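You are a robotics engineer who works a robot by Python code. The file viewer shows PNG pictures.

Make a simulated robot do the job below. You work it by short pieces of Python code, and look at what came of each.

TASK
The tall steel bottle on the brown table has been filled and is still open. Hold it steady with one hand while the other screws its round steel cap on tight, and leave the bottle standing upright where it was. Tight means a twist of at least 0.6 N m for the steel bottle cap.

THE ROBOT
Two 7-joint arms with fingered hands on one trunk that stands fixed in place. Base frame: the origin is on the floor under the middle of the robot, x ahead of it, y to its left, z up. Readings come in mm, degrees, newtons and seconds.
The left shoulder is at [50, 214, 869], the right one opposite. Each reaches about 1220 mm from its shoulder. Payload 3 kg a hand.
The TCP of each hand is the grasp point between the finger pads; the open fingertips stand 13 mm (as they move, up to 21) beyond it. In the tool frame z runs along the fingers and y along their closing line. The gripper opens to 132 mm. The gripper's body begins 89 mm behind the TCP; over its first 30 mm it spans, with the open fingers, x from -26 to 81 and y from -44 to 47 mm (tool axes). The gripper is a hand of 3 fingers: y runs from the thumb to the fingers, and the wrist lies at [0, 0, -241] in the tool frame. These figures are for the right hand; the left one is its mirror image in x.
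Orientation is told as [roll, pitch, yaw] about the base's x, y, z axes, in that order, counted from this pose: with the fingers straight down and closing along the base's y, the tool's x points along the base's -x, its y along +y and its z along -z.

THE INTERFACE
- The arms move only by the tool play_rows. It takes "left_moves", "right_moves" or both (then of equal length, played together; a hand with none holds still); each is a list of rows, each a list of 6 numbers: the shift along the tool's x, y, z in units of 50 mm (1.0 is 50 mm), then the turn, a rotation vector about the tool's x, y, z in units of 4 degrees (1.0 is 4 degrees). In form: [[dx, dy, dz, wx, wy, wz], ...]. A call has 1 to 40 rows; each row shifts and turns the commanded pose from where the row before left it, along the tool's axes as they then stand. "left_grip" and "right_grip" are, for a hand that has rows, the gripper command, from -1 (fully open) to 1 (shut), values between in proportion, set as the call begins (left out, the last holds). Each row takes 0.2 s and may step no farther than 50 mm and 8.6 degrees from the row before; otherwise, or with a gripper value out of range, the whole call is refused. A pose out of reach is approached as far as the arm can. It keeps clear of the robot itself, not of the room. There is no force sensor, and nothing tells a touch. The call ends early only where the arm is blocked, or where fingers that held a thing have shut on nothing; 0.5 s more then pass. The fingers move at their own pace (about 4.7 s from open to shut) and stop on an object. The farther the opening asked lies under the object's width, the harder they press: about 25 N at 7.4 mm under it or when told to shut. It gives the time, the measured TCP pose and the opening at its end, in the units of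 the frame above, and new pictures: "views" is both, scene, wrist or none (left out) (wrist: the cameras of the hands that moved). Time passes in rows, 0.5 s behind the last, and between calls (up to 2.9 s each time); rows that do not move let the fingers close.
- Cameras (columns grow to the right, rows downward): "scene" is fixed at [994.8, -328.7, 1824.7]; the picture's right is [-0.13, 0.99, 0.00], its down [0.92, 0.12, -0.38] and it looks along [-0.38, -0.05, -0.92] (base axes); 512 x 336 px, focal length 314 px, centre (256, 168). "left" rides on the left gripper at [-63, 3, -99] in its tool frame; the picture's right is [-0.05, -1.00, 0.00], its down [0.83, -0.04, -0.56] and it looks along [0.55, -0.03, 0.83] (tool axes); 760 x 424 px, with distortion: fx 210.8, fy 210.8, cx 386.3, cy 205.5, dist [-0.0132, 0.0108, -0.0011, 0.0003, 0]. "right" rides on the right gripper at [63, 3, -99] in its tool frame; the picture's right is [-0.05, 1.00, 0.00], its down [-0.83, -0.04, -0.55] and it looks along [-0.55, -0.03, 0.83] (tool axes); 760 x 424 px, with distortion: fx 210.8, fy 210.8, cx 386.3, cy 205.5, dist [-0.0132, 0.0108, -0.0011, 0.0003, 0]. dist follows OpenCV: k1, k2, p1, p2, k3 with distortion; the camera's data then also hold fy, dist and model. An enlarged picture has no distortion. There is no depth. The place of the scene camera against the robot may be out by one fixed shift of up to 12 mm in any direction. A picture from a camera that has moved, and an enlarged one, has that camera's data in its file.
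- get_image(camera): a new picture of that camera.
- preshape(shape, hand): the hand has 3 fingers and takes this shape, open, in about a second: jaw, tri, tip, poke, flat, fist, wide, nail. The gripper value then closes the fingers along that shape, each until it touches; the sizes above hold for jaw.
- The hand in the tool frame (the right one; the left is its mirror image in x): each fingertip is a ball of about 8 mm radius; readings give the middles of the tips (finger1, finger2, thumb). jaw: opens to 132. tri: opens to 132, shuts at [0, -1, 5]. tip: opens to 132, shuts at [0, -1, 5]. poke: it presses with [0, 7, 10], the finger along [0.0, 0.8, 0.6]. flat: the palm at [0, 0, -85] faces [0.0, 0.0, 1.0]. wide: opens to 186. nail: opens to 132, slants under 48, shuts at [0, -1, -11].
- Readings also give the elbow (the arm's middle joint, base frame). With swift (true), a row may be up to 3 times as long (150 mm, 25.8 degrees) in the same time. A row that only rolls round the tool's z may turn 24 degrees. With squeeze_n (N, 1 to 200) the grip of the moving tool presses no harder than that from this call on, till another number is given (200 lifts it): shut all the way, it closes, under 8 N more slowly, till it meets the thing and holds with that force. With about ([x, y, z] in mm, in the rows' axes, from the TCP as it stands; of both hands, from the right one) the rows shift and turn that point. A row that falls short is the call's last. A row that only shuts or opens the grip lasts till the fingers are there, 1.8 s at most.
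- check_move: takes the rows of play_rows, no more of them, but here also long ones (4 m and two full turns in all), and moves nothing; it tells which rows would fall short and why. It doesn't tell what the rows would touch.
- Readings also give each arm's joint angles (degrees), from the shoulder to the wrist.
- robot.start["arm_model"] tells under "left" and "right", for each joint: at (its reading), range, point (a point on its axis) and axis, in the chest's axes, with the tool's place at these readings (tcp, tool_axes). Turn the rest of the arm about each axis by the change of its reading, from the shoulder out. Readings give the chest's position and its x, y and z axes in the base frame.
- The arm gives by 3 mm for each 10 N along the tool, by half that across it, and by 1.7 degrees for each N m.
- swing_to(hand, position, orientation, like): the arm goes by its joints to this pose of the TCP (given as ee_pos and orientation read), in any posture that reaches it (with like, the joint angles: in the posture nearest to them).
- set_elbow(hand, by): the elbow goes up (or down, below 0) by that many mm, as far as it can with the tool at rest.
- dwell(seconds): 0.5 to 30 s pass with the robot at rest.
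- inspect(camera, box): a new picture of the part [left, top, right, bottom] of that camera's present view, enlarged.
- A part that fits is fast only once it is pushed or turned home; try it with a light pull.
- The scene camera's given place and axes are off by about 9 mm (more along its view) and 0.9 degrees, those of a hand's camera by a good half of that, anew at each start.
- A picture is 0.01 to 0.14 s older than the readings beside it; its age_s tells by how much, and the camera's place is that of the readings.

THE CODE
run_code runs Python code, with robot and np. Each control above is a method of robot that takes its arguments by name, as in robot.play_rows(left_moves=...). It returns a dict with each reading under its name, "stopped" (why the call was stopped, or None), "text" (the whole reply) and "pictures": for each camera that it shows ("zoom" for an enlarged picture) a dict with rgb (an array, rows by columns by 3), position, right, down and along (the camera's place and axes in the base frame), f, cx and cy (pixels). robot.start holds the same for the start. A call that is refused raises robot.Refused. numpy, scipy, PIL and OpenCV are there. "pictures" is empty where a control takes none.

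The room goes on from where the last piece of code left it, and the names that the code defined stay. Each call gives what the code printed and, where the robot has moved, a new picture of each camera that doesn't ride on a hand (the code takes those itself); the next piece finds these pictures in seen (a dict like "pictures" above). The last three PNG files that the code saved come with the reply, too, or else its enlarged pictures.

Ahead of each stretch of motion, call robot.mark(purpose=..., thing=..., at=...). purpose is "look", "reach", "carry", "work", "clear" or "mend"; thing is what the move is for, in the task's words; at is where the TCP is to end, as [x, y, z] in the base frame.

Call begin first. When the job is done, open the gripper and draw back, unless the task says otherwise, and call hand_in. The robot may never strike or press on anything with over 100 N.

Request:
begin()

```text
The code runs in /workdir/runs/start0.
time_s: 0.0
left_ee_pos: [530.0, -54.9, 1127.2]
left_orientation: [0.0, 0.1, -23.6]
left_grip_width: 131.8
left_shape: jaw
left_fingertips: [[-12.2, 73.9, 4.6], [12.4, 73.7, 5.1], [0.2, -76.1, 3.9]]
left_joint angles: [-28.8, 8.0, -0.3, 14.5, 0.5, 32.8, 95.5]
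left_elbow: [309.5, 66.3, 1445.4]
right_ee_pos: [352.7, -400.3, 1193.6]
right_orientation: [0.0, 0.0, -23.6]
right_grip_width: 131.9
right_shape: jaw
right_fingertips: [[11.6, 73.1, 4.6], [-12.4, 73.8, 4.5], [-0.4, -76.0, 3.5]]
right_joint angles: [31.2, -1.7, 0.4, 21.2, -0.7, 33.4, -97.6]
right_elbow: [136.9, -270.8, 1503.9]
chest position: [-0.6, 0.6, 953.5]
chest axes: [[1.0, 0.0, 0.0], [0.0, 1.0, 0.0], [0.0, 0.0, 1.0]]
at 0 s; pictures: scene
```

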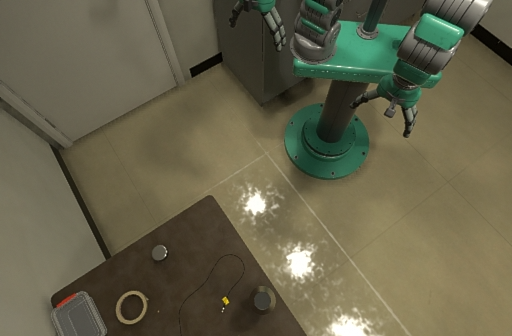

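```python
import json
from PIL import Image
print({k:(v if k!='pictures' else None) for k,v in robot.start.items()})
p=robot.start['pictures']['scene']
print({k:v for k,v in p.items() if k!='rgb'})
z=robot.inspect(camera='scene',box=[40,180,330,336])
print(z['text'])
Image.fromarray(z['pictures']['zoom']['rgb']).save('z0.png')
l=robot.get_image(camera='left'); r=robot.get_image(camera='right')
Image.fromarray(l['pictures']['left']['rgb']).save('l.png')
Image.fromarray(r['pictures']['right']['rgb']).save('r.png')
print({k:v for k,v in l['pictures']['left'].items() if k!='rgb'})
print({k:v for k,v in r['pictures']['right'].items() if k!='rgb'})
```

```text
{'stopped': None, 'text': 'time_s: 0.0\nleft_ee_pos: [530.0, -54.9, 1127.2]\nleft_orientation: [0.0, 0.1, -23.6]\nleft_grip_width: 131.8\nleft_shape: jaw\nleft_fingertips: [[-12.2, 73.9, 4.6], [12.4, 73.7, 5.1], [0.2, -76.1, 3.9]]\nleft_joint angles: [-28.8, 8.0, -0.3, 14.5, 0.5, 32.8, 95.5]\nleft_elbow: [309.5, 66.3, 1445.4]\nright_ee_pos: [352.7, -400.3, 1193.6]\nright_orientation: [0.0, 0.0, -23.6]\nright_grip_width: 131.9\nright_shape: jaw\nright_fingertips: [[11.6, 73.1, 4.6], [-12.4, 73.8, 4.5], [-0.4, -76.0, 3.5]]\nright_joint angles: [31.2, -1.7, 0.4, 21.2, -0.7, 33.4, -97.6]\nright_elbow: [136.9, -270.8, 1503.9]\nchest position: [-0.6, 0.6, 953.5]\nchest axes: [[1.0, 0.0, 0.0], [0.0, 1.0, 0.0], [0.0, 0.0, 1.0]]', 'time_s': 0.0, 'left_ee_pos': [530.0, -54.9, 1127.2], 'left_orientation': [0.0, 0.1, -23.6], 'left_grip_width': 131.8, 'left_shape': 'jaw', 'left_fingertips': [[-12.2, 73.9, 4.6], [12.4, 73.7, 5.1], [0.2, -76.1, 3.9]], 'left_joint angles': [-28.8, 8.0, -0.3, 14.5, 0.5, 32.8, 95.5], 'left_elbow': [309.5, 66.3, 1445.4], 'right_ee_pos': [352.7, -400.3, 1193.6], 'right_orientation': [0.0, 0.0, -23.6], 'right_grip_width':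 131.9, 'right_shape': 'jaw', 'right_fingertips': [[11.6, 73.1, 4.6], [-12.4, 73.8, 4.5], [-0.4, -76.0, 3.5]], 'right_joint angles': [31.2, -1.7, 0.4, 21.2, -0.7, 33.4, -97.6], 'right_elbow': [136.9, -270.8, 1503.9], 'chest position': [-0.6, 0.6, 953.5], 'chest axes': [[1.0, 0.0, 0.0], [0.0, 1.0, 0.0], [0.0, 0.0, 1.0]], 'pictures': None, 'arm_model': {'left': {'at': [-28.78, 7.98, -0.28, 14.45, 0.5, 32.75, 95.46], 'range': [[-141.0, 141.0], [-24.0, 37.0], [-36.0, 36.0], [-17.0, 37.0], [-164.0, 164.0], [-39.0, 39.0], [-172.0, 172.0]], 'point': [[50.0, 213.7, -85.0], [77.5, 198.7, 147.9], [131.2, 168.7, 286.4], [312.3, 66.3, 490.0], [377.8, 29.8, 500.8], [530.5, -55.0, 415.1], [530.5, -55.0, 355.1]], 'axis': [[0.0, 0.0, 1.0], [1.4445, 2.6294, 0.0], [-1.6021, 0.8801, 0.8115], [1.9395, 3.4982, 0.0351], [-0.8649, 0.481, -0.1435], [1.458, 2.6219, 0.0003], [0.0001, -0.0001, 1.0]], 'slides': [False, False, False, False, False, False, False], 'tcp': [530.5, -55.0, 173.7], 'tool_axes': [[-0.9162, 0.4006, 0.0001], [0.4006, 0.9162, 0.0001], [-0.0001, 0.0001, -1.0]]}, 'right': {'at': [31.2, -1.7, 0.35, 21.25, -0.71, 33.37, -97.63], 'range': [[-141.0, 141.0], [-24.0, 37.0], [-36.0, 36.0], [-17.0, 37.0], [-164.0, 164.0], [-39.0, 39.0], [-172.0, 172.0]], 'point': [[50.0, -213.8, -85.0], [44.2, -210.3, 151.4], [32.5, -203.7, 302.3], [137.9, -270.9, 550.1], [201.7, -309.6, 563.4], [351.8, -400.8, 481.7], [351.8, -400.8, 421.7]], 'axis': [[0.0, 0.0, -1.0], [1.554, 2.5661, 0.0], [1.704, -1.0319, 0.178], [2.0681, 3.4235, 0.049], [0.8415, -0.5109, 0.1755], [1.5568, 2.5644, -0.0001], [-0.0003, 0.0001, -1.0]], 'slides': [False, False, False, False, False, False, False], 'tcp': [351.8, -400.8, 240.3], 'tool_axes': [[-0.9162, 0.4008, 0.0003], [0.4008, 0.9162, 0.0], [-0.0003, 0.0001, -1.0]]}}}
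{'position': array([ 994.8, -328.7, 1824.7]), 'right': array([-0.13  ,  0.9915,  0.    ]), 'down': array([ 0.9158,  0.12  , -0.3832]), 'along': array([-0.38  , -0.0498, -0.9237]), 'f': 314.1, 'cx': 256.0, 'cy': 168.0, 'age_s': 0.032}
1.77 times; it has an f, cx and cy of its own
{'position': array([ 587.9,  -77.9, 1226.5]), 'right': array([-3.534e-01, -9.354e-01, -5.000e-04]), 'down': array([-0.7778,  0.2936,  0.5557]), 'along': array([-0.5197,  0.1967, -0.8314]), 'f': 210.8, 'cx': 386.3, 'cy': 205.5, 'fy': 210.8, 'dist': array([-0.0132,  0.0108, -0.0011,  0.0003,  0.    ]), 'model': 'radial', 'age_s': 0.032}
{'position': array([ 295.3, -373. , 1293.1]), 'right': array([ 4.486e-01,  8.937e-01, -2.000e-04]), 'down': array([ 0.7443, -0.3736,  0.5536]), 'along': array([ 0.4947, -0.2486, -0.8328]), 'f': 210.8, 'cx': 386.3, 'cy': 205.5, 'fy': 210.8, 'dist': array([-0.0132,  0.0108, -0.0011,  0.0003,  0.    ]), 'model': 'radial', 'age_s': 0.04}
at 0 s; pictures: z0.png, l.png, r.png
```

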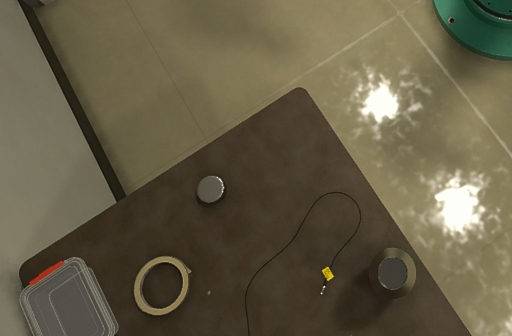

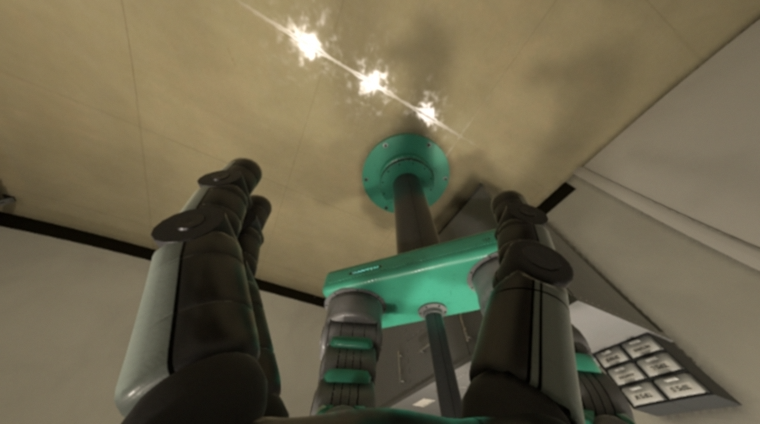

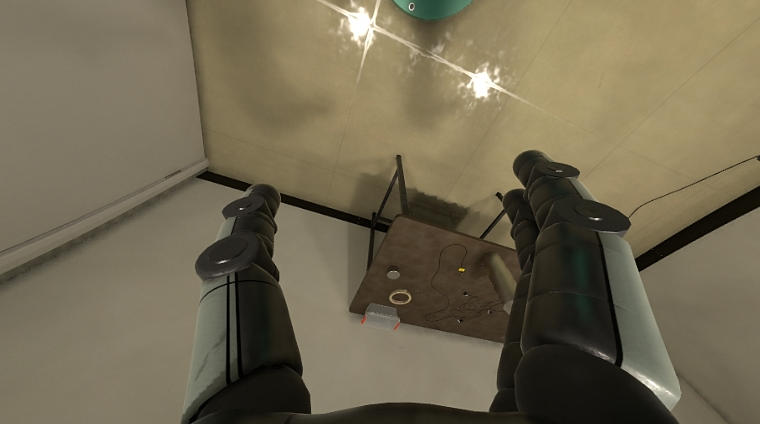

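```python
def zoom(cam,box,name=None):
    z=robot.inspect(camera=cam,box=box)
    p=z['pictures']['zoom']
    if name: Image.fromarray(p['rgb']).save(name)
    return p
S1=zoom('scene',[225,272,310,328],'a.png')
S2=zoom('scene',[120,226,205,282],'b.png')
R1=zoom('right',[340,205,540,345],'c.png')
for p in (S1,S2,R1): print({k:(v if k!='rgb' else v.shape) for k,v in p.items()})
```

```text
{'position': array([ 994.8, -328.7, 1824.7]), 'right': array([-0.13  ,  0.9915,  0.    ]), 'down': array([ 0.9158,  0.12  , -0.3832]), 'along': array([-0.38  , -0.0498, -0.9237]), 'f': 1884.6, 'cx': 187.0, 'cy': -624.0, 'age_s': 0.032, 'rgb': (336, 512, 3)}
{'position': array([ 994.8, -328.7, 1824.7]), 'right': array([-0.13  ,  0.9915,  0.    ]), 'down': array([ 0.9158,  0.12  , -0.3832]), 'along': array([-0.38  , -0.0498, -0.9237]), 'f': 1884.6, 'cx': 817.0, 'cy': -348.0, 'age_s': 0.032, 'rgb': (336, 512, 3)}
{'position': array([ 295.3, -373. , 1293.1]), 'right': array([ 4.486e-01,  8.937e-01, -2.000e-04]), 'down': array([ 0.7443, -0.3736,  0.5536]), 'along': array([ 0.4947, -0.2486, -0.8328]), 'f': 630.6, 'cx': 218.6, 'cy': 1.4, 'age_s': 0.04, 'rgb': (422, 760, 3)}
at 0 s; pictures: a.png, b.png, c.png
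```

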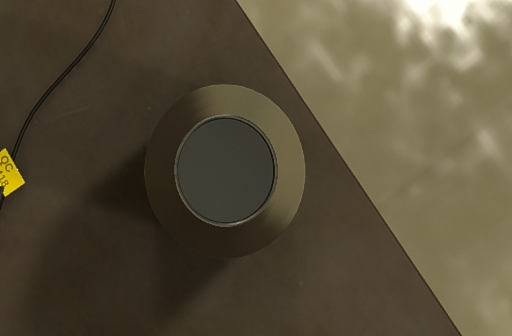

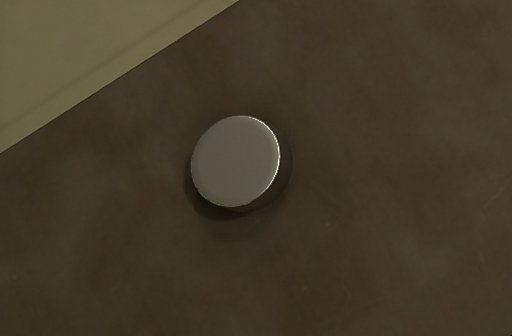

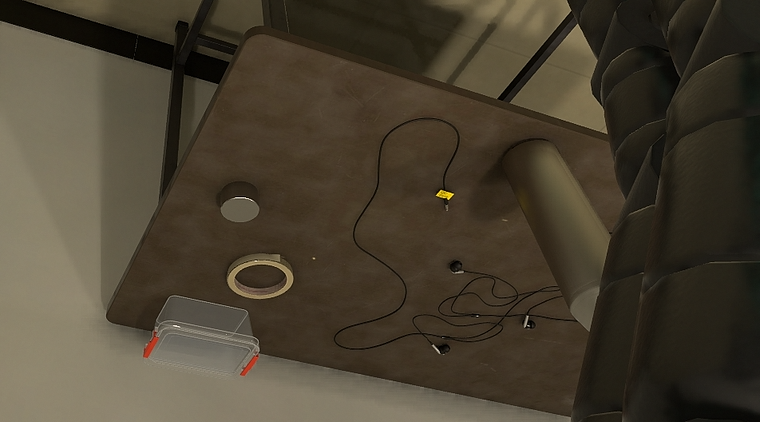

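```python
def ray(p,u,v):
    d=p['along']+p['right']*(u-p['cx'])/p['f']+p['down']*(v-p['cy'])/p['f']
    return np.array(p['position'],float),d/np.linalg.norm(d)
def tri(*rs):
    A=np.zeros((3,3));b=np.zeros(3)
    for o,d in rs:
        M=np.eye(3)-np.outer(d,d);A+=M;b+=M@o
    x=np.linalg.solve(A,b)
    return x.round(1),[round(float(np.linalg.norm(np.cross(x-o,d))),1) for o,d in rs]
def onz(p,u,v,z):
    o,d=ray(p,u,v);return o+d*(z-o[2])/d[2]
def proj(p,X):
    X=np.array(X,float)-p['position'];w=X@p['along']
    return np.stack([p['cx']+p['f']*(X@p['right'])/w,p['cy']+p['f']*(X@p['down'])/w],-1)
Z0=z['pictures']['zoom']
print('cap',tri(ray(S2,235,161),ray(R1,239.5,209)))
print('tag',tri(ray(Z0,327,273),ray(R1,444,195)))
print('dot',tri(ray(Z0,208.5,293),ray(R1,313.5,258.5)))
print('corner',tri(ray(Z0,302,88),ray(R1,251,35)))
print('tape',tri(ray(Z0,161,285),ray(R1,260,279)))
print(ray(S1,226,171))
R2=zoom('right',[460,240,540,325],'a.png')
R3=zoom('right',[365,255,425,290],'b.png')
```

```text
cap (array([ 901.1, -653.9,  771.9]), [6.3, 6.3])
tag (array([1012.9, -416.2,  755.4]), [7.6, 7.6])
dot (array([1073.2, -619.3,  748.8]), [6.9, 6.9])
corner (array([ 677.6, -529.6,  742.5]), [3.9, 3.9])
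tape (array([1071.2, -702.7,  757.9]), [6.9, 6.9])
(array([ 994.8, -328.7, 1824.7]), array([ 0.00334481,  0.01965702, -0.99980119]))
at 0 s; pictures: a.png, b.png
```

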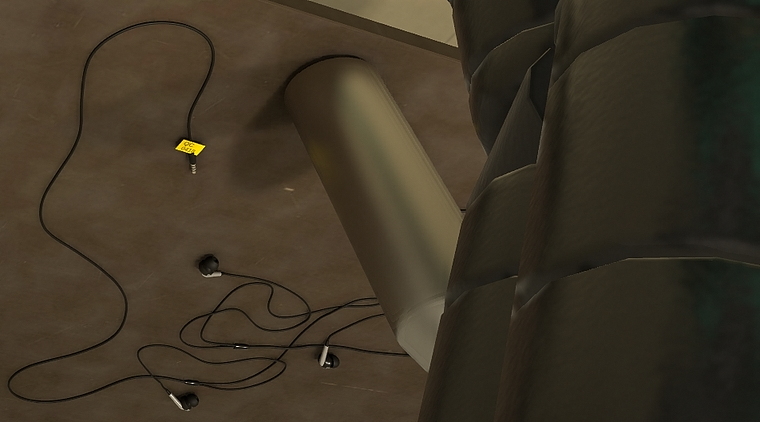

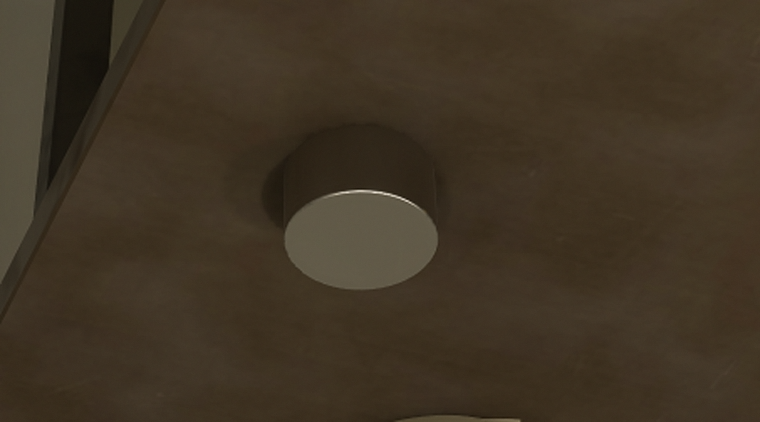

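```python
from scipy.spatial.transform import Rotation as Rot
R0=np.diag([-1.,1,-1])
def ori2R(o): return Rot.from_euler('xyz',o,degrees=True).as_matrix()@R0
def R2ori(R): return Rot.from_matrix(R@R0).as_euler('xyz',degrees=True)
print(ori2R([0,0,-23.6]))
last=robot.start
def pose(h,r=None):
    r=r or last
    return np.array(r[h+'_ee_pos'],float),ori2R(r[h+'_orientation'])
def row(p0,Ra,p1,Rb):
    return list(Ra.T@(np.array(p1)-p0)/50)+list(Rot.from_matrix(Ra.T@Rb).as_rotvec(degrees=True)/4)
def chk(h,p1,Rb):
    p0,Ra=pose(h)
    try:
        c=robot.check_move(**{h+'_moves':[[float(x) for x in row(p0,Ra,p1,Rb)]]})
        return c['text']
    except robot.Refused as e: return 'REF '+str(e)
print(chk('right',[901,-654,765],ori2R([0,0,-23.6])))
print(chk('right',[998,-310,1000],ori2R([0,0,-23.6])))
print(chk('right',[998,-310,1050],ori2R([0,0,-23.6])))
def Rzy(zd,yd):
    zd=np.array(zd,float);zd/=np.linalg.norm(zd);yd=np.array(yd,float);yd-=zd*(yd@zd);yd/=np.linalg.norm(yd)
    return np.stack([np.cross(yd,zd),yd,zd],1)
print(chk('left',[998,-310,860],ori2R([0,-90,-29])), ori2R([0,-90,-29]))
print(chk('left',[998,-310,860],ori2R([0,-60,-29])))
```

```text
[[-0.91636273  0.40034903  0.        ]
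 [ 0.40034903  0.91636273  0.        ]
 [ 0.          0.         -1.        ]]
right hand would fall short: row 1 (row 1: joint 6 at its end (1 is at the shoulder); short by 199.0 mm and 0.0 degrees; no clear posture reaches the last pose from here; it does with the tool turned by [-12.0, -27.0, 0.0] degrees about the base axes)
right fingertips at the last pose, as now bent (base frame): [[918.0, -582.0, 760.0], [940.0, -592.0, 760.0], [870.0, -723.0, 761.0]]
right hand would fall short: row 1 (row 1: joint 6 at its end (1 is at the shoulder); short by 267.0 mm and 0.0 degrees; no clear posture reaches the last pose from here)
right fingertips at the last pose, as now bent (base frame): [[1016.0, -238.0, 995.0], [1038.0, -248.0, 995.0], [967.0, -379.0, 996.0]]
right hand would fall short: row 1 (row 1: joint 6 at its end (1 is at the shoulder); short by 297.0 mm and 0.0 degrees; no clear posture reaches the last pose from here)
right fingertips at the last pose, as now bent (base frame): [[1016.0, -238.0, 1045.0], [1038.0, -248.0, 1045.0], [967.0, -379.0, 1046.0]]
every row is in reach
left fingertips at the last pose, as now bent (base frame): [[1039.0, -248.0, 873.0], [1039.0, -248.0, 849.0], [966.0, -378.0, 861.0]] [[-1.66533454e-16  4.84809620e-01  8.74619707e-01]
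 [ 8.32667268e-17  8.74619707e-01 -4.84809620e-01]
 [-1.00000000e+00  0.00000000e+00 -1.66533454e-16]]
left hand would fall short: row 1 (row 1: the arm can't take that pose from this posture; short by 39.0 mm and 4.0 degrees; no clear posture reaches the last pose from here; it does with the tool turned by [-7.0, -13.0, 0.0] degrees about the base axes)
left fingertips at the last pose, as now bent (base frame): [[1044.0, -251.0, 869.0], [1033.0, -245.0, 848.0], [965.0, -378.0, 859.0]]
at 0 s; pictures: scene
```

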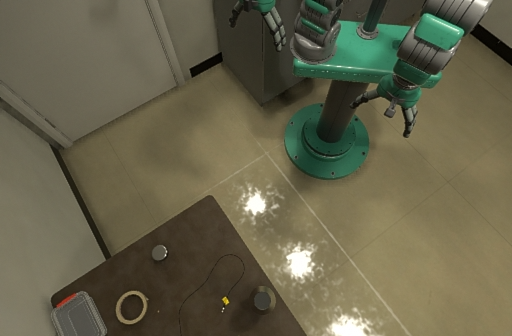

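```python
from scipy.optimize import least_squares
A=75.7
LIM=np.array([[-141.0, 141.0], [-24.0, 37.0], [-36.0, 36.0], [-17.0, 37.0], [-164.0, 164.0], [-39.0, 39.0], [-172.0, 172.0]])
def rx(a): c,s=np.cos(a),np.sin(a);return np.array([[1,0,0],[0,c,-s],[0,s,c]])
def ry(a): c,s=np.cos(a),np.sin(a);return np.array([[c,0,s],[0,1,0],[-s,0,c]])
def rz(a): c,s=np.cos(a),np.sin(a);return np.array([[c,-s,0],[s,c,0],[0,0,1]])
TOOLOFF={'left':np.eye(3),'right':np.eye(3)}
def fk(h,q,pts=False):
    q=np.radians(q);s=1 if h=='left' else -1
    p=np.array([50,213.75*s,868.5]);P=[p];R=rz(s*q[0])
    p=p+R[:,2]*85;P.append(p)
    for i in range(3): R=R@ry(q[1]);p=p+R[:,2]*A;P.append(p)
    for i in range(2): R=R@rx(-s*q[2]);p=p+R[:,2]*A;P.append(p)
    for i in range(4): R=R@ry(q[3]);p=p+R[:,2]*A;P.append(p)
    R=R@rz(-s*q[4]);p=p+R[:,2]*65.4;P.append(p)
    for L in (A,A,60): R=R@ry(q[5]);p=p+R[:,2]*L;P.append(p)
    R=R@rz(-s*q[6]);p=p+R[:,2]*181.4;P.append(p)
    R=R@TOOLOFF[h]
    return (p,R,np.array(P)) if pts else (p,R)
for h in ('left','right'):
    m=robot.start['arm_model'][h]
    p,R=fk(h,m['at']);Rt=np.array(m['tool_axes']).T
    print(p,np.array(m['tcp'])+[0,0,953.5]);print((R.T@Rt).round(3))
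    TOOLOFF[h]=Rot.from_matrix(R.T@Rt).as_matrix()
def ik(h,p,R,q0,margin=0.5):
    def f(q):
        a,B=fk(h,q)
        return np.r_[a-p,Rot.from_matrix(R.T@B).as_rotvec()*300,(q-q0)*0.002]
    s=least_squares(f,np.clip(q0,LIM[:,0]+margin+.01,LIM[:,1]-margin-.01),bounds=(LIM[:,0]+margin,LIM[:,1]-margin),max_nfev=80)
    return s.x,np.linalg.norm(s.fun[:6])
rng=np.random.default_rng(0)
def ikm(h,p,R,n=6):
    best=None
    for i in range(n):
        q0=np.array(robot.start[h+'_joint angles']) if i==0 else np.r_[robot.start[h+'_joint angles'][0],rng.uniform(LIM[1:,0],LIM[1:,1])*0.7]
        q,e=ik(h,np.array(p,float),R,q0)
        if best is None or e<best[1]: best=(q,e)
        if e<0.5: break
    return best
import time;t=time.time()
for tilt in (45,60,75,90):
    print('tilt',tilt,[(yaw,int(ikm('right',[998,-310,1000],ori2R([0,-tilt,yaw]),3)[1])) for yaw in range(-96,100,15)])
print(time.time()-t)
```

```text
[ 530.17153949  -54.82372148 1126.90988393] [ 530.5  -55.  1127.2]
[[ 0. -1.  0.]
 [ 1.  0.  0.]
 [-0.  0.  1.]]
[ 351.6069521  -400.64347998 1193.35845263] [ 351.8 -400.8 1193.8]
[[ 0. -1.  0.]
 [ 1.  0.  0.]
 [-0. -0.  1.]]
tilt 45 [(-96, 134), (-81, 96), (-66, 59), (-51, 25), (-36, 0), (-21, 0), (-6, 0), (9, 0), (24, 0), (39, 24), (54, 58), (69, 95), (84, 134), (99, 172)]
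tilt 60 [(-96, 135), (-81, 88), (-66, 42), (-51, 0), (-36, 0), (-21, 0), (-6, 0), (9, 0), (24, 0), (39, 0), (54, 40), (69, 86), (84, 135), (99, 181)]
tilt 75 [(-96, 136), (-81, 83), (-66, 31), (-51, 0), (-36, 0), (-21, 0), (-6, 0), (9, 0), (24, 0), (39, 0), (54, 30), (69, 81), (84, 136), (99, 189)]
tilt 90 [(-96, 137), (-81, 82), (-66, 28), (-51, 0), (-36, 0), (-21, 0), (-6, 0), (9, 0), (24, 0), (39, 0), (54, 26), (69, 80), (84, 135), (99, 190)]
4.1309731006622314
at 0 s; pictures: none, as the robot has not moved
```

```python
def yawrange(h,p,tilt,y0):
    q,e=ikm(h,p,ori2R([0,-tilt,y0]))
    if e>0.5: return None
    out=[]
    for s in (-1,1):
        qq=q.copy();y=y0
        while True:
            q2,e=ik(h,np.array(p,float),ori2R([0,-tilt,y+2*s]),qq)
            if e>0.5: break
            y+=2*s;qq=q2
        out.append((y,qq.round().astype(int).tolist()))
    return out
for zz in (970,1000,1030):
    for tilt in (35,40,45,50,55):
        print(zz,tilt,yawrange('right',[998,-310,zz],tilt,-6))
print('cap',yawrange('right',[901,-654,766],45,-27))
print('left',yawrange('left',[1006,-315,855],90,-29))
print('left',yawrange('left',[1006,-315,855],85,-29))
import cv2
def circ(c,r,n=72):
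    a=np.linspace(0,2*np.pi,n);return np.stack([c[0]+r*np.cos(a),c[1]+r*np.sin(a),np.full(n,c[2])],1)
def draw(p,curves,name,gain=1.0):
    im=np.clip(p['rgb'].astype(float)*gain,0,255).astype(np.uint8).copy()
    for c in curves:
        for u,v in proj(p,c).reshape(-1,2):
            if 0<=u<im.shape[1]-1 and 0<=v<im.shape[0]-1: im[int(round(v)),int(round(u))]=(255,0,0)
    Image.fromarray(im).save(name)
print(onz(R2,286,98,748),onz(R2,378,74,748),onz(R2,330,56,748))
print(onz(R3,284,172,748),onz(R3,437,172,748),onz(R3,361,240,775))
```

```text
970 35 None
970 40 [(-30, [4, 27, -3, -2, -20, 25, -58]), (20, [11, 28, 1, -5, 21, 26, -121])]
970 45 [(-40, [1, 29, -4, -4, -31, 26, -46]), (28, [20, 29, -3, -4, 30, 25, -131])]
970 50 [(-46, [-4, 29, -2, -4, -39, 26, -39]), (34, [20, 29, -1, -4, 38, 25, -140])]
970 55 [(-48, [7, 29, -10, -3, -47, 26, -29]), (38, [15, 29, 3, -3, 47, 25, -150])]
1000 35 None
1000 40 [(-26, [3, 27, -2, -4, -17, 26, -65]), (14, [15, 28, -2, -5, 16, 26, -112])]
1000 45 [(-36, [6, 27, -6, -3, -28, 25, -49]), (24, [21, 27, -4, -3, 27, 24, -126])]
1000 50 [(-42, [7, 28, -9, -3, -37, 26, -39]), (32, [17, 28, 0, -4, 37, 25, -137])]
1000 55 [(-48, [-2, 29, -4, -4, -45, 26, -34]), (36, [14, 28, 4, -2, 45, 25, -148])]
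1030 35 None
1030 40 [(-18, [4, 27, -1, -5, -10, 26, -75]), (6, [12, 27, -2, -5, 10, 26, -103])]
1030 45 [(-32, [5, 26, -5, -2, -24, 25, -54]), (22, [13, 27, 1, -4, 25, 26, -124])]
1030 50 [(-40, [5, 27, -7, -4, -34, 26, -44]), (28, [21, 26, -3, -2, 35, 24, -133])]
1030 55 [(-46, [-3, 28, -3, -4, -43, 26, -38]), (34, [13, 27, 4, -2, 43, 25, -145])]
cap [(-65, [10, 35, 5, -5, -31, 22, -39]), (11, [42, 35, -3, -5, 33, 22, -143])]
left None
left None
[ 998.40897311 -327.39140938  748.        ] [1003.08002179 -260.03577931  748.        ] [ 967.77586399 -288.24275428  748.        ]
[ 887.34035537 -667.20945286  748.        ] [ 909.62758584 -622.78200221  748.        ] [ 897.82294966 -645.33989143  775.        ]
at 0 s; pictures: none, as the robot has not moved
```

```python
def reach(h,z,tilt,yaw,c=(998,-310)):
    d=np.array([np.cos(np.radians(yaw)),np.sin(np.radians(yaw)),0]);q=np.array(robot.start[h+'_joint angles'])
    s=-60;best=None
    while s<150:
        q,e=ik(h,np.array([c[0],c[1],z])+d*s,ori2R([0,-tilt,yaw]),q)
        if e>0.5: break
        best=(s,q.round().astype(int).tolist());s+=3
    return best
for zz in (820,860,900):
    for tilt in (70,75,80,85,90):
        print(zz,tilt,reach('left',zz,tilt,-29))
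for s in (0,5,10,15,20): print(s,chk('left',[998+.875*s,-310-.485*s,860],ori2R([0,-90,-29]))[:150])
```

```text
820 70 (-12, [-28, 34, -1, -1, -2, 4, 92])
820 75 (-6, [-28, 35, 0, -2, -1, 2, 91])
820 80 (-6, [-29, 35, 0, 0, -1, -1, 91])
820 85 (-6, [-29, 36, 0, -2, -1, -3, 91])
820 90 (-12, [-29, 36, 0, 0, -1, -6, 91])
860 70 (-6, [-29, 34, 0, -3, 0, 7, 90])
860 75 (-3, [-28, 33, 0, 0, -1, 2, 91])
860 80 (0, [-29, 34, 0, 0, -1, 0, 91])
860 85 (0, [-29, 35, 0, 0, -1, -2, 91])
860 90 (-3, [-29, 35, 0, 0, -1, -5, 91])
900 70 (-6, [-28, 32, -1, -1, -1, 6, 91])
900 75 (0, [-28, 32, 0, -1, -1, 3, 91])
900 80 (6, [-29, 34, 0, -3, 1, 3, 89])
900 85 (6, [-29, 34, 0, -1, -1, -1, 91])
900 90 (3, [-29, 34, 0, 0, -1, -4, 91])
0 every row is in reach
left fingertips at the last pose, as now bent (base frame): [[1039.0, -248.0, 873.0], [1039.0, -248.0, 849.0], [966.0, -378.0, 8
5 left hand would fall short: row 1 (row 1: joint 2 at its end (1 is at the shoulder); short by 6.0 mm and 1.0 degrees; no clear posture reaches the las
10 left hand would fall short: row 1 (row 1: joint 2 at its end (1 is at the shoulder); short by 11.0 mm and 2.0 degrees; no clear posture reaches the la
15 left hand would fall short: row 1 (row 1: joint 2 at its end (1 is at the shoulder); short by 16.0 mm and 2.0 degrees; no clear posture reaches the la
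20 left hand would fall short: row 1 (row 1: the arm can't take that pose from this posture; short by 21.0 mm and 3.0 degrees; no clear posture reaches t
at 0 s; pictures: scene
```

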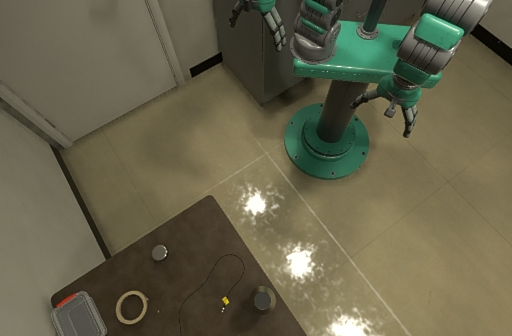

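```python
def TR(tilt,yaw,roll=0): return ori2R([0,-tilt,yaw])@rz(np.radians(roll))
def ease(n,a=0.2):
    t=(np.arange(n)+0.5)/n;v=np.minimum(1,np.minimum(t,1-t)/a) if a>0 else np.ones(n)
    s=np.cumsum(v);return s/s[-1]
CMD={}
for h in ('left','right'):
    m=robot.start['arm_model'][h];CMD[h]=(np.array(m['tcp'])+[0,0,953.5],Rot.from_matrix(np.array(m['tool_axes']).T).as_matrix())
def rows_of(h,poses):
    p,R=CMD[h];out=[]
    for p1,R1_ in poses:
        out.append([float(x) for x in row(p,R,p1,R1_)]);p,R=np.array(p1,float),R1_
    return out
def report(r,hs=('left','right')):
    for h in hs:
        p,R=pose(h,r);pc,Rc=CMD[h]
        print(h,'pos',p,'ori',r[h+'_orientation'],'err',(p-pc).round(1),'rot err',Rot.from_matrix(R@Rc.T).as_rotvec(degrees=True).round(2),'w',r[h+'_grip_width'],'tips',r[h+'_fingertips'],'q',r[h+'_joint angles'])
    print('t',r['time_s'],'stopped',r['stopped'])
def go(left=None,right=None,check=False,quiet=False,**kw):
    global last
    a={}
    if left: a['left_moves']=rows_of('left',left)
    if right: a['right_moves']=rows_of('right',right)
    if check:
        for k,v in a.items():
            v=np.array(v);print(k,len(v),'max step',(np.linalg.norm(v[:,:3],axis=1)*50).max().round(1),(np.linalg.norm(v[:,3:],axis=1)*4).max().round(1))
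        print(robot.check_move(**a)['text']);return
    r=robot.play_rows(**a,**kw);last=r
    if left: CMD['left']=(np.array(left[-1][0],float),left[-1][1])
    if right: CMD['right']=(np.array(right[-1][0],float),right[-1][1])
    if not quiet: report(r)
    return r
def bez(P,s):
    P=[np.array(x,float) for x in P]
    while len(P)>1: P=[a*(1-s)+b*s for a,b in zip(P,P[1:])]
    return P[0]
B=np.array([999,-302,900.]);RL=TR(86,-28.6,180)
pl=B-RL[:,2]*120
RR=TR(45,-10);C=np.array([899,-650,767.]);pr=C-RR[:,2]*115
S=ease(32,0.18)
Lp=[(bez([CMD['left'][0],pl-RL[:,2]*130,pl],s),TR(86*s,-23.6-5*s,180*s)) for s in S]
Rp=[(bez([CMD['right'][0],pr-RR[:,2]*200,pr],s),TR(45*s,-23.6+13.6*s)) for s in S]
q=np.array(robot.start['left_joint angles'])
for p_,R_ in Lp[::4]+Lp[-1:]:
    q,e=ik('left',p_,R_,q);print(q.round(),round(e,1))
go(Lp,Rp,check=True)
```

```text
[-29.   8.  -0.  14.   0.  33.  95.] 0.0
[-31.   8.   1.  16.  -2.  28.  81.] 0.0
[-34.   9.   3.  19.  -9.  19.  56.] 0.0
[-35.  11.   5.  21. -18.  11.  34.] 0.0
[-32.  13.   2.  22. -29.   3.  21.] 0.0
[-12.  15. -18.  21. -14.  -4.   6.] 0.0
[ -3.  18. -25.  18.  18.  -9. -47.] 0.0
[ -4.  22. -21.  17.  21. -13. -82.] 0.0
[ -5.  23. -20.  17.  20. -14. -89.] 0.0
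left_moves 32 max step 24.1 7.8
right_moves 32 max step 30.8 1.8
every row is in reach
left fingertips at the last pose, as now bent (base frame): [[862.0, -312.0, 896.0], [864.0, -312.0, 920.0], [933.0, -181.0, 908.0]]
right fingertips at the last pose, as now bent (base frame): [[827.0, -562.0, 836.0], [843.0, -565.0, 853.0], [808.0, -710.0, 845.0]]
at 0 s; pictures: scene
```

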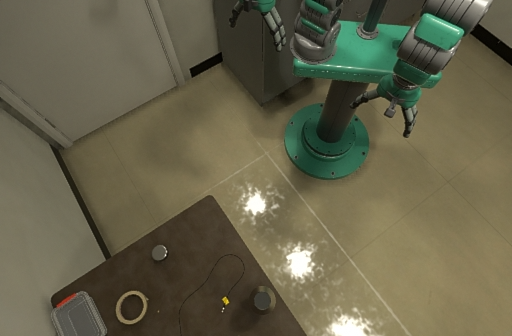

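```python
ext=[(pl+(B-pl)*s,RL) for s in ease(8)]
extr=[(pr+(C-pr)*s,RR) for s in ease(8)]
c=robot.check_move(left_moves=rows_of('left',Lp+ext),right_moves=rows_of('right',Rp+extr))['text'];print(c)
def G(w): return float(np.clip(1-2*w/132,-1,1))
if c.startswith('every'):
    robot.mark(purpose='reach',thing='steel bottle cap (right hand) and steel bottle (left hand)',at=[float(x) for x in pr])
    r=go(Lp,Rp,right_grip=G(86),left_grip=-1,views='both')
    P1=r['pictures']
    for k in ('left','right'): Image.fromarray(P1[k]['rgb']).save(k+'.png')
```

```text
every row is in reach
left fingertips at the last pose, as now bent (base frame): [[967.0, -369.0, 888.0], [969.0, -370.0, 912.0], [1039.0, -238.0, 900.0]]
right fingertips at the last pose, as now bent (base frame): [[907.0, -576.0, 755.0], [923.0, -579.0, 772.0], [888.0, -725.0, 764.0]]
left pos [ 893.8 -243.6  908.7] ori [0.0, 85.7, 151.2] err [-0.1  1.1  0.3] rot err [ 0.14  0.26 -0.2 ] w 131.8 tips [[-12.2, 73.9, 4.6], [12.4, 73.7, 5.1], [0.2, -76.1, 3.9]] q [-2.9, 22.6, -22.0, 16.2, 21.6, -14.1, -89.6]
right pos [ 818.7 -635.3  847.9] ori [0.1, -44.9, -10.1] err [-0.2  0.6 -0.4] rot err [ 0.09  0.09 -0.03] w 83.7 tips [[12.6, 49.4, 5.9], [-11.7, 50.1, 6.0], [0.4, -52.4, 3.8]] q [3.5, 19.8, 24.4, 12.4, 15.7, 9.5, -146.7]
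t 6.9 stopped None
at 7 s; pictures: scene, left.png, right.png
```

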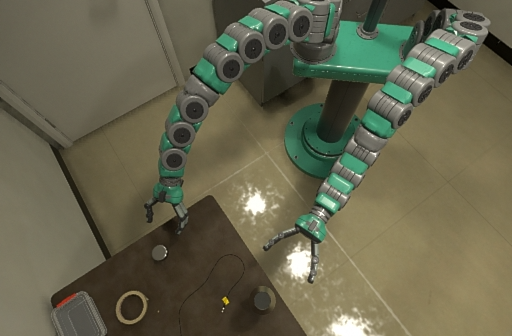

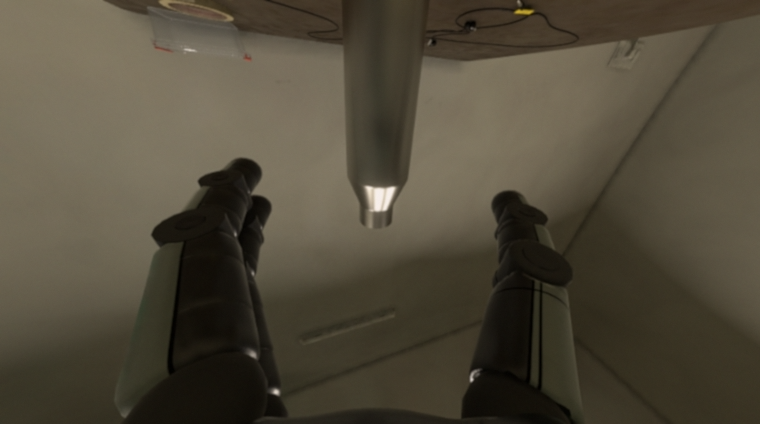

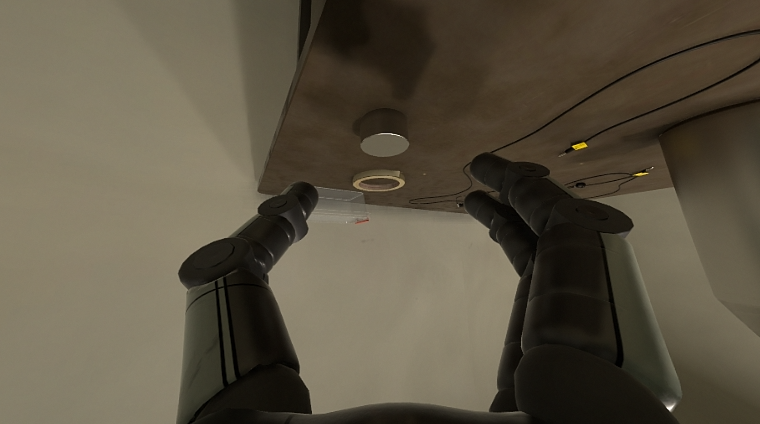

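```python
R4=zoom('right',[320,97,448,168],'a.png')
L1=zoom('left',[314,170,442,241],'b.png')
L2=zoom('left',[160,0,600,245],'c.png')
for p in (R4,L1,L2): print({k:(v if k!='rgb' else v.shape) for k,v in p.items()})
```

```text
{'position': array([ 707.6, -612.8,  873.3]), 'right': array([0.2117, 0.9766, 0.037 ]), 'down': array([ 0.184 , -0.077 ,  0.9799]), 'along': array([ 0.9599, -0.2006, -0.1959]), 'f': 1247.0, 'cx': 393.6, 'cy': 643.1, 'age_s': 0.039, 'rgb': (422, 760, 3)}
{'position': array([ 800.7, -197.2,  853.7]), 'right': array([ 0.4734,  0.8793, -0.0517]), 'down': array([-0.4134,  0.2737,  0.8684]), 'along': array([ 0.7777, -0.3897,  0.4932]), 'f': 1248.5, 'cx': 429.4, 'cy': 210.4, 'age_s': 0.031, 'rgb': (422, 760, 3)}
{'position': array([ 800.7, -197.2,  853.7]), 'right': array([ 0.4734,  0.8793, -0.0517]), 'down': array([-0.4134,  0.2737,  0.8684]), 'along': array([ 0.7777, -0.3897,  0.4932]), 'f': 362.3, 'cx': 390.8, 'cy': 353.0, 'age_s': 0.031, 'rgb': (422, 760, 3)}
at 7 s; pictures: a.png, b.png, c.png
```

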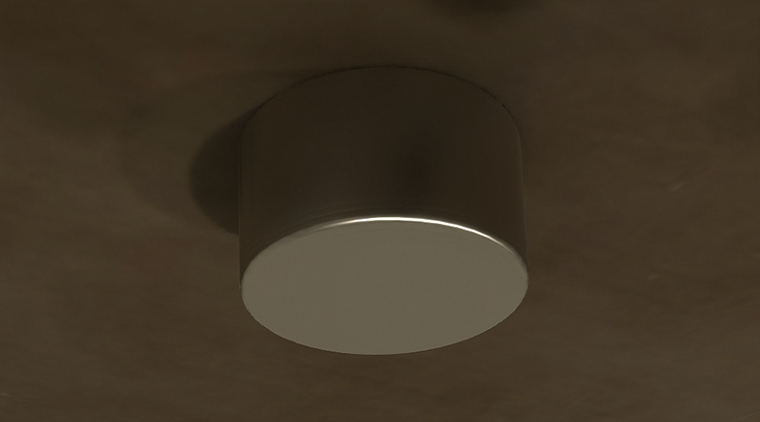

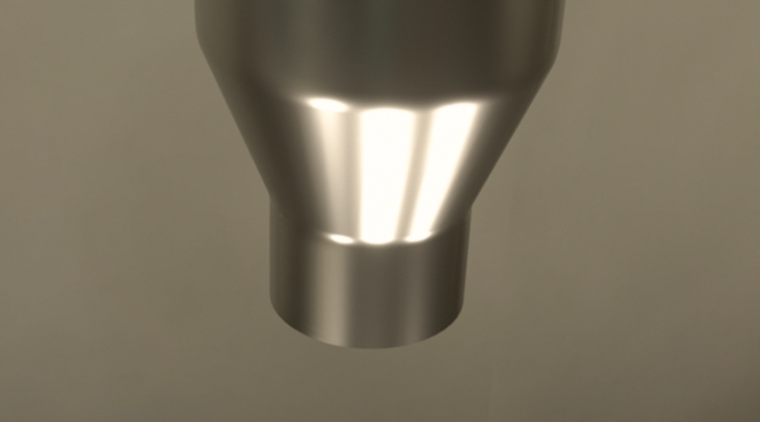

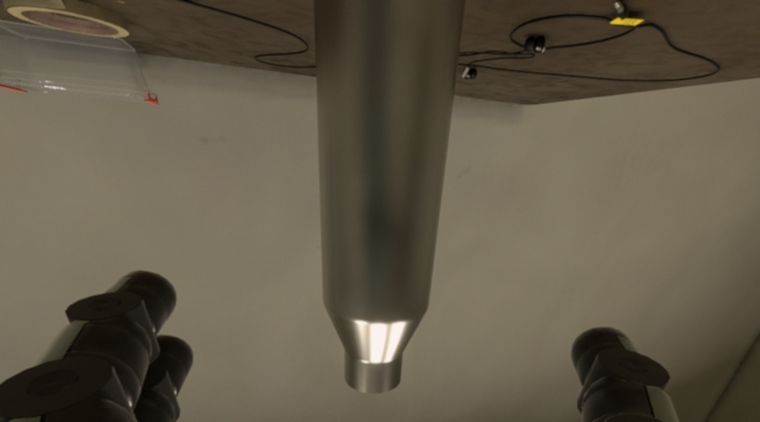

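```python
S3=zoom('scene',[110,190,230,269],'a.png')
S4=zoom('scene',[208,236,330,316],'b.png')
R5=zoom('right',[400,90,700,257],'c.png')
for p in (S3,S4,R5): print({k:(v if k!='rgb' else v.shape) for k,v in p.items()})
```

```text
{'position': array([ 994.8, -328.7, 1824.7]), 'right': array([-0.13  ,  0.9915,  0.    ]), 'down': array([ 0.9158,  0.12  , -0.3832]), 'along': array([-0.38  , -0.0498, -0.9237]), 'f': 1335.9, 'cx': 621.8, 'cy': -93.6, 'age_s': 0.031, 'rgb': (336, 512, 3)}
{'position': array([ 994.8, -328.7, 1824.7]), 'right': array([-0.13  ,  0.9915,  0.    ]), 'down': array([ 0.9158,  0.12  , -0.3832]), 'along': array([-0.38  , -0.0498, -0.9237]), 'f': 1318.2, 'cx': 201.4, 'cy': -285.2, 'age_s': 0.031, 'rgb': (336, 512, 3)}
{'position': array([ 707.6, -612.8,  873.3]), 'right': array([0.2117, 0.9766, 0.037 ]), 'down': array([ 0.184 , -0.077 ,  0.9799]), 'along': array([ 0.9599, -0.2006, -0.1959]), 'f': 530.6, 'cx': -23.4, 'cy': 290.9, 'age_s': 0.039, 'rgb': (422, 760, 3)}
at 7 s; pictures: a.png, b.png, c.png
```

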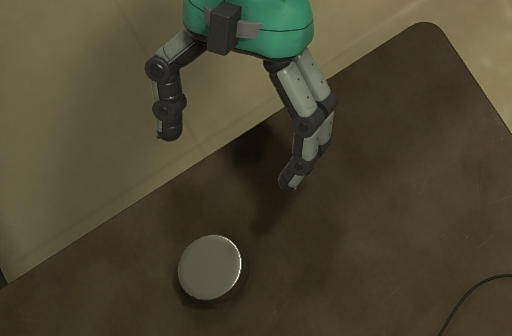

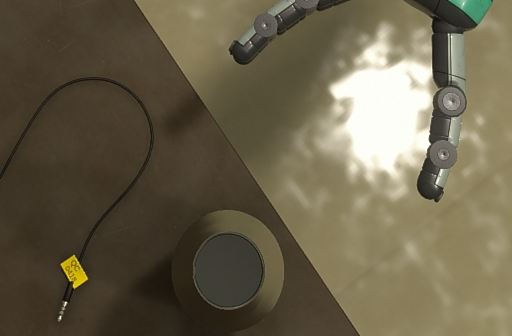

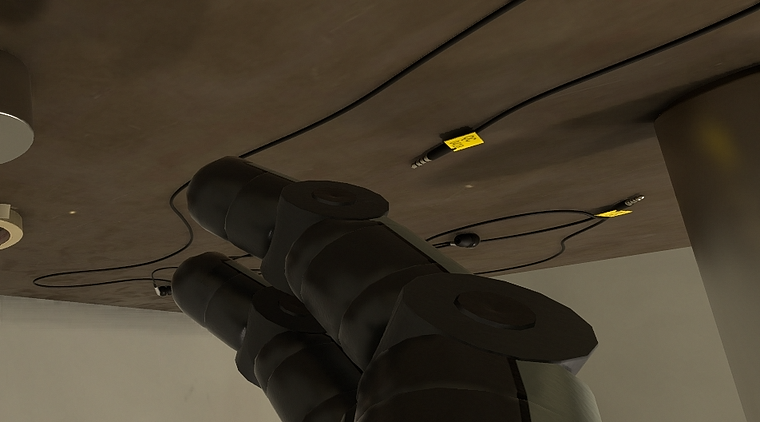

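```python
def tipsW(h,r=None):
    r=r or last;p,R=pose(h,r);return p+np.array(r[h+'_fingertips'])@R.T
def sph(p,c,rad=8,n=60):
    d=c-p['position'];L=np.linalg.norm(d);d/=L;a=np.cross(d,[0,0.3,1]);a/=np.linalg.norm(a);b=np.cross(d,a);t=np.linspace(0,2*np.pi,n)
    return c+rad/np.sqrt(1-(rad/L)**2)*(np.outer(np.cos(t),a)+np.outer(np.sin(t),b))
st1=last
R6=zoom('right',[265,110,525,255]);draw(R6,[sph(R6,c) for c in tipsW('right')],'a.png',2)
L3=zoom('left',[215,120,545,304]);draw(L3,[sph(L3,c) for c in tipsW('left')],'b.png',1.5)
R7=zoom('right',[320,90,760,345]);draw(R7,[],'c.png',1.7)
```

```text
at 7 s; pictures: a.png, b.png, c.png
```

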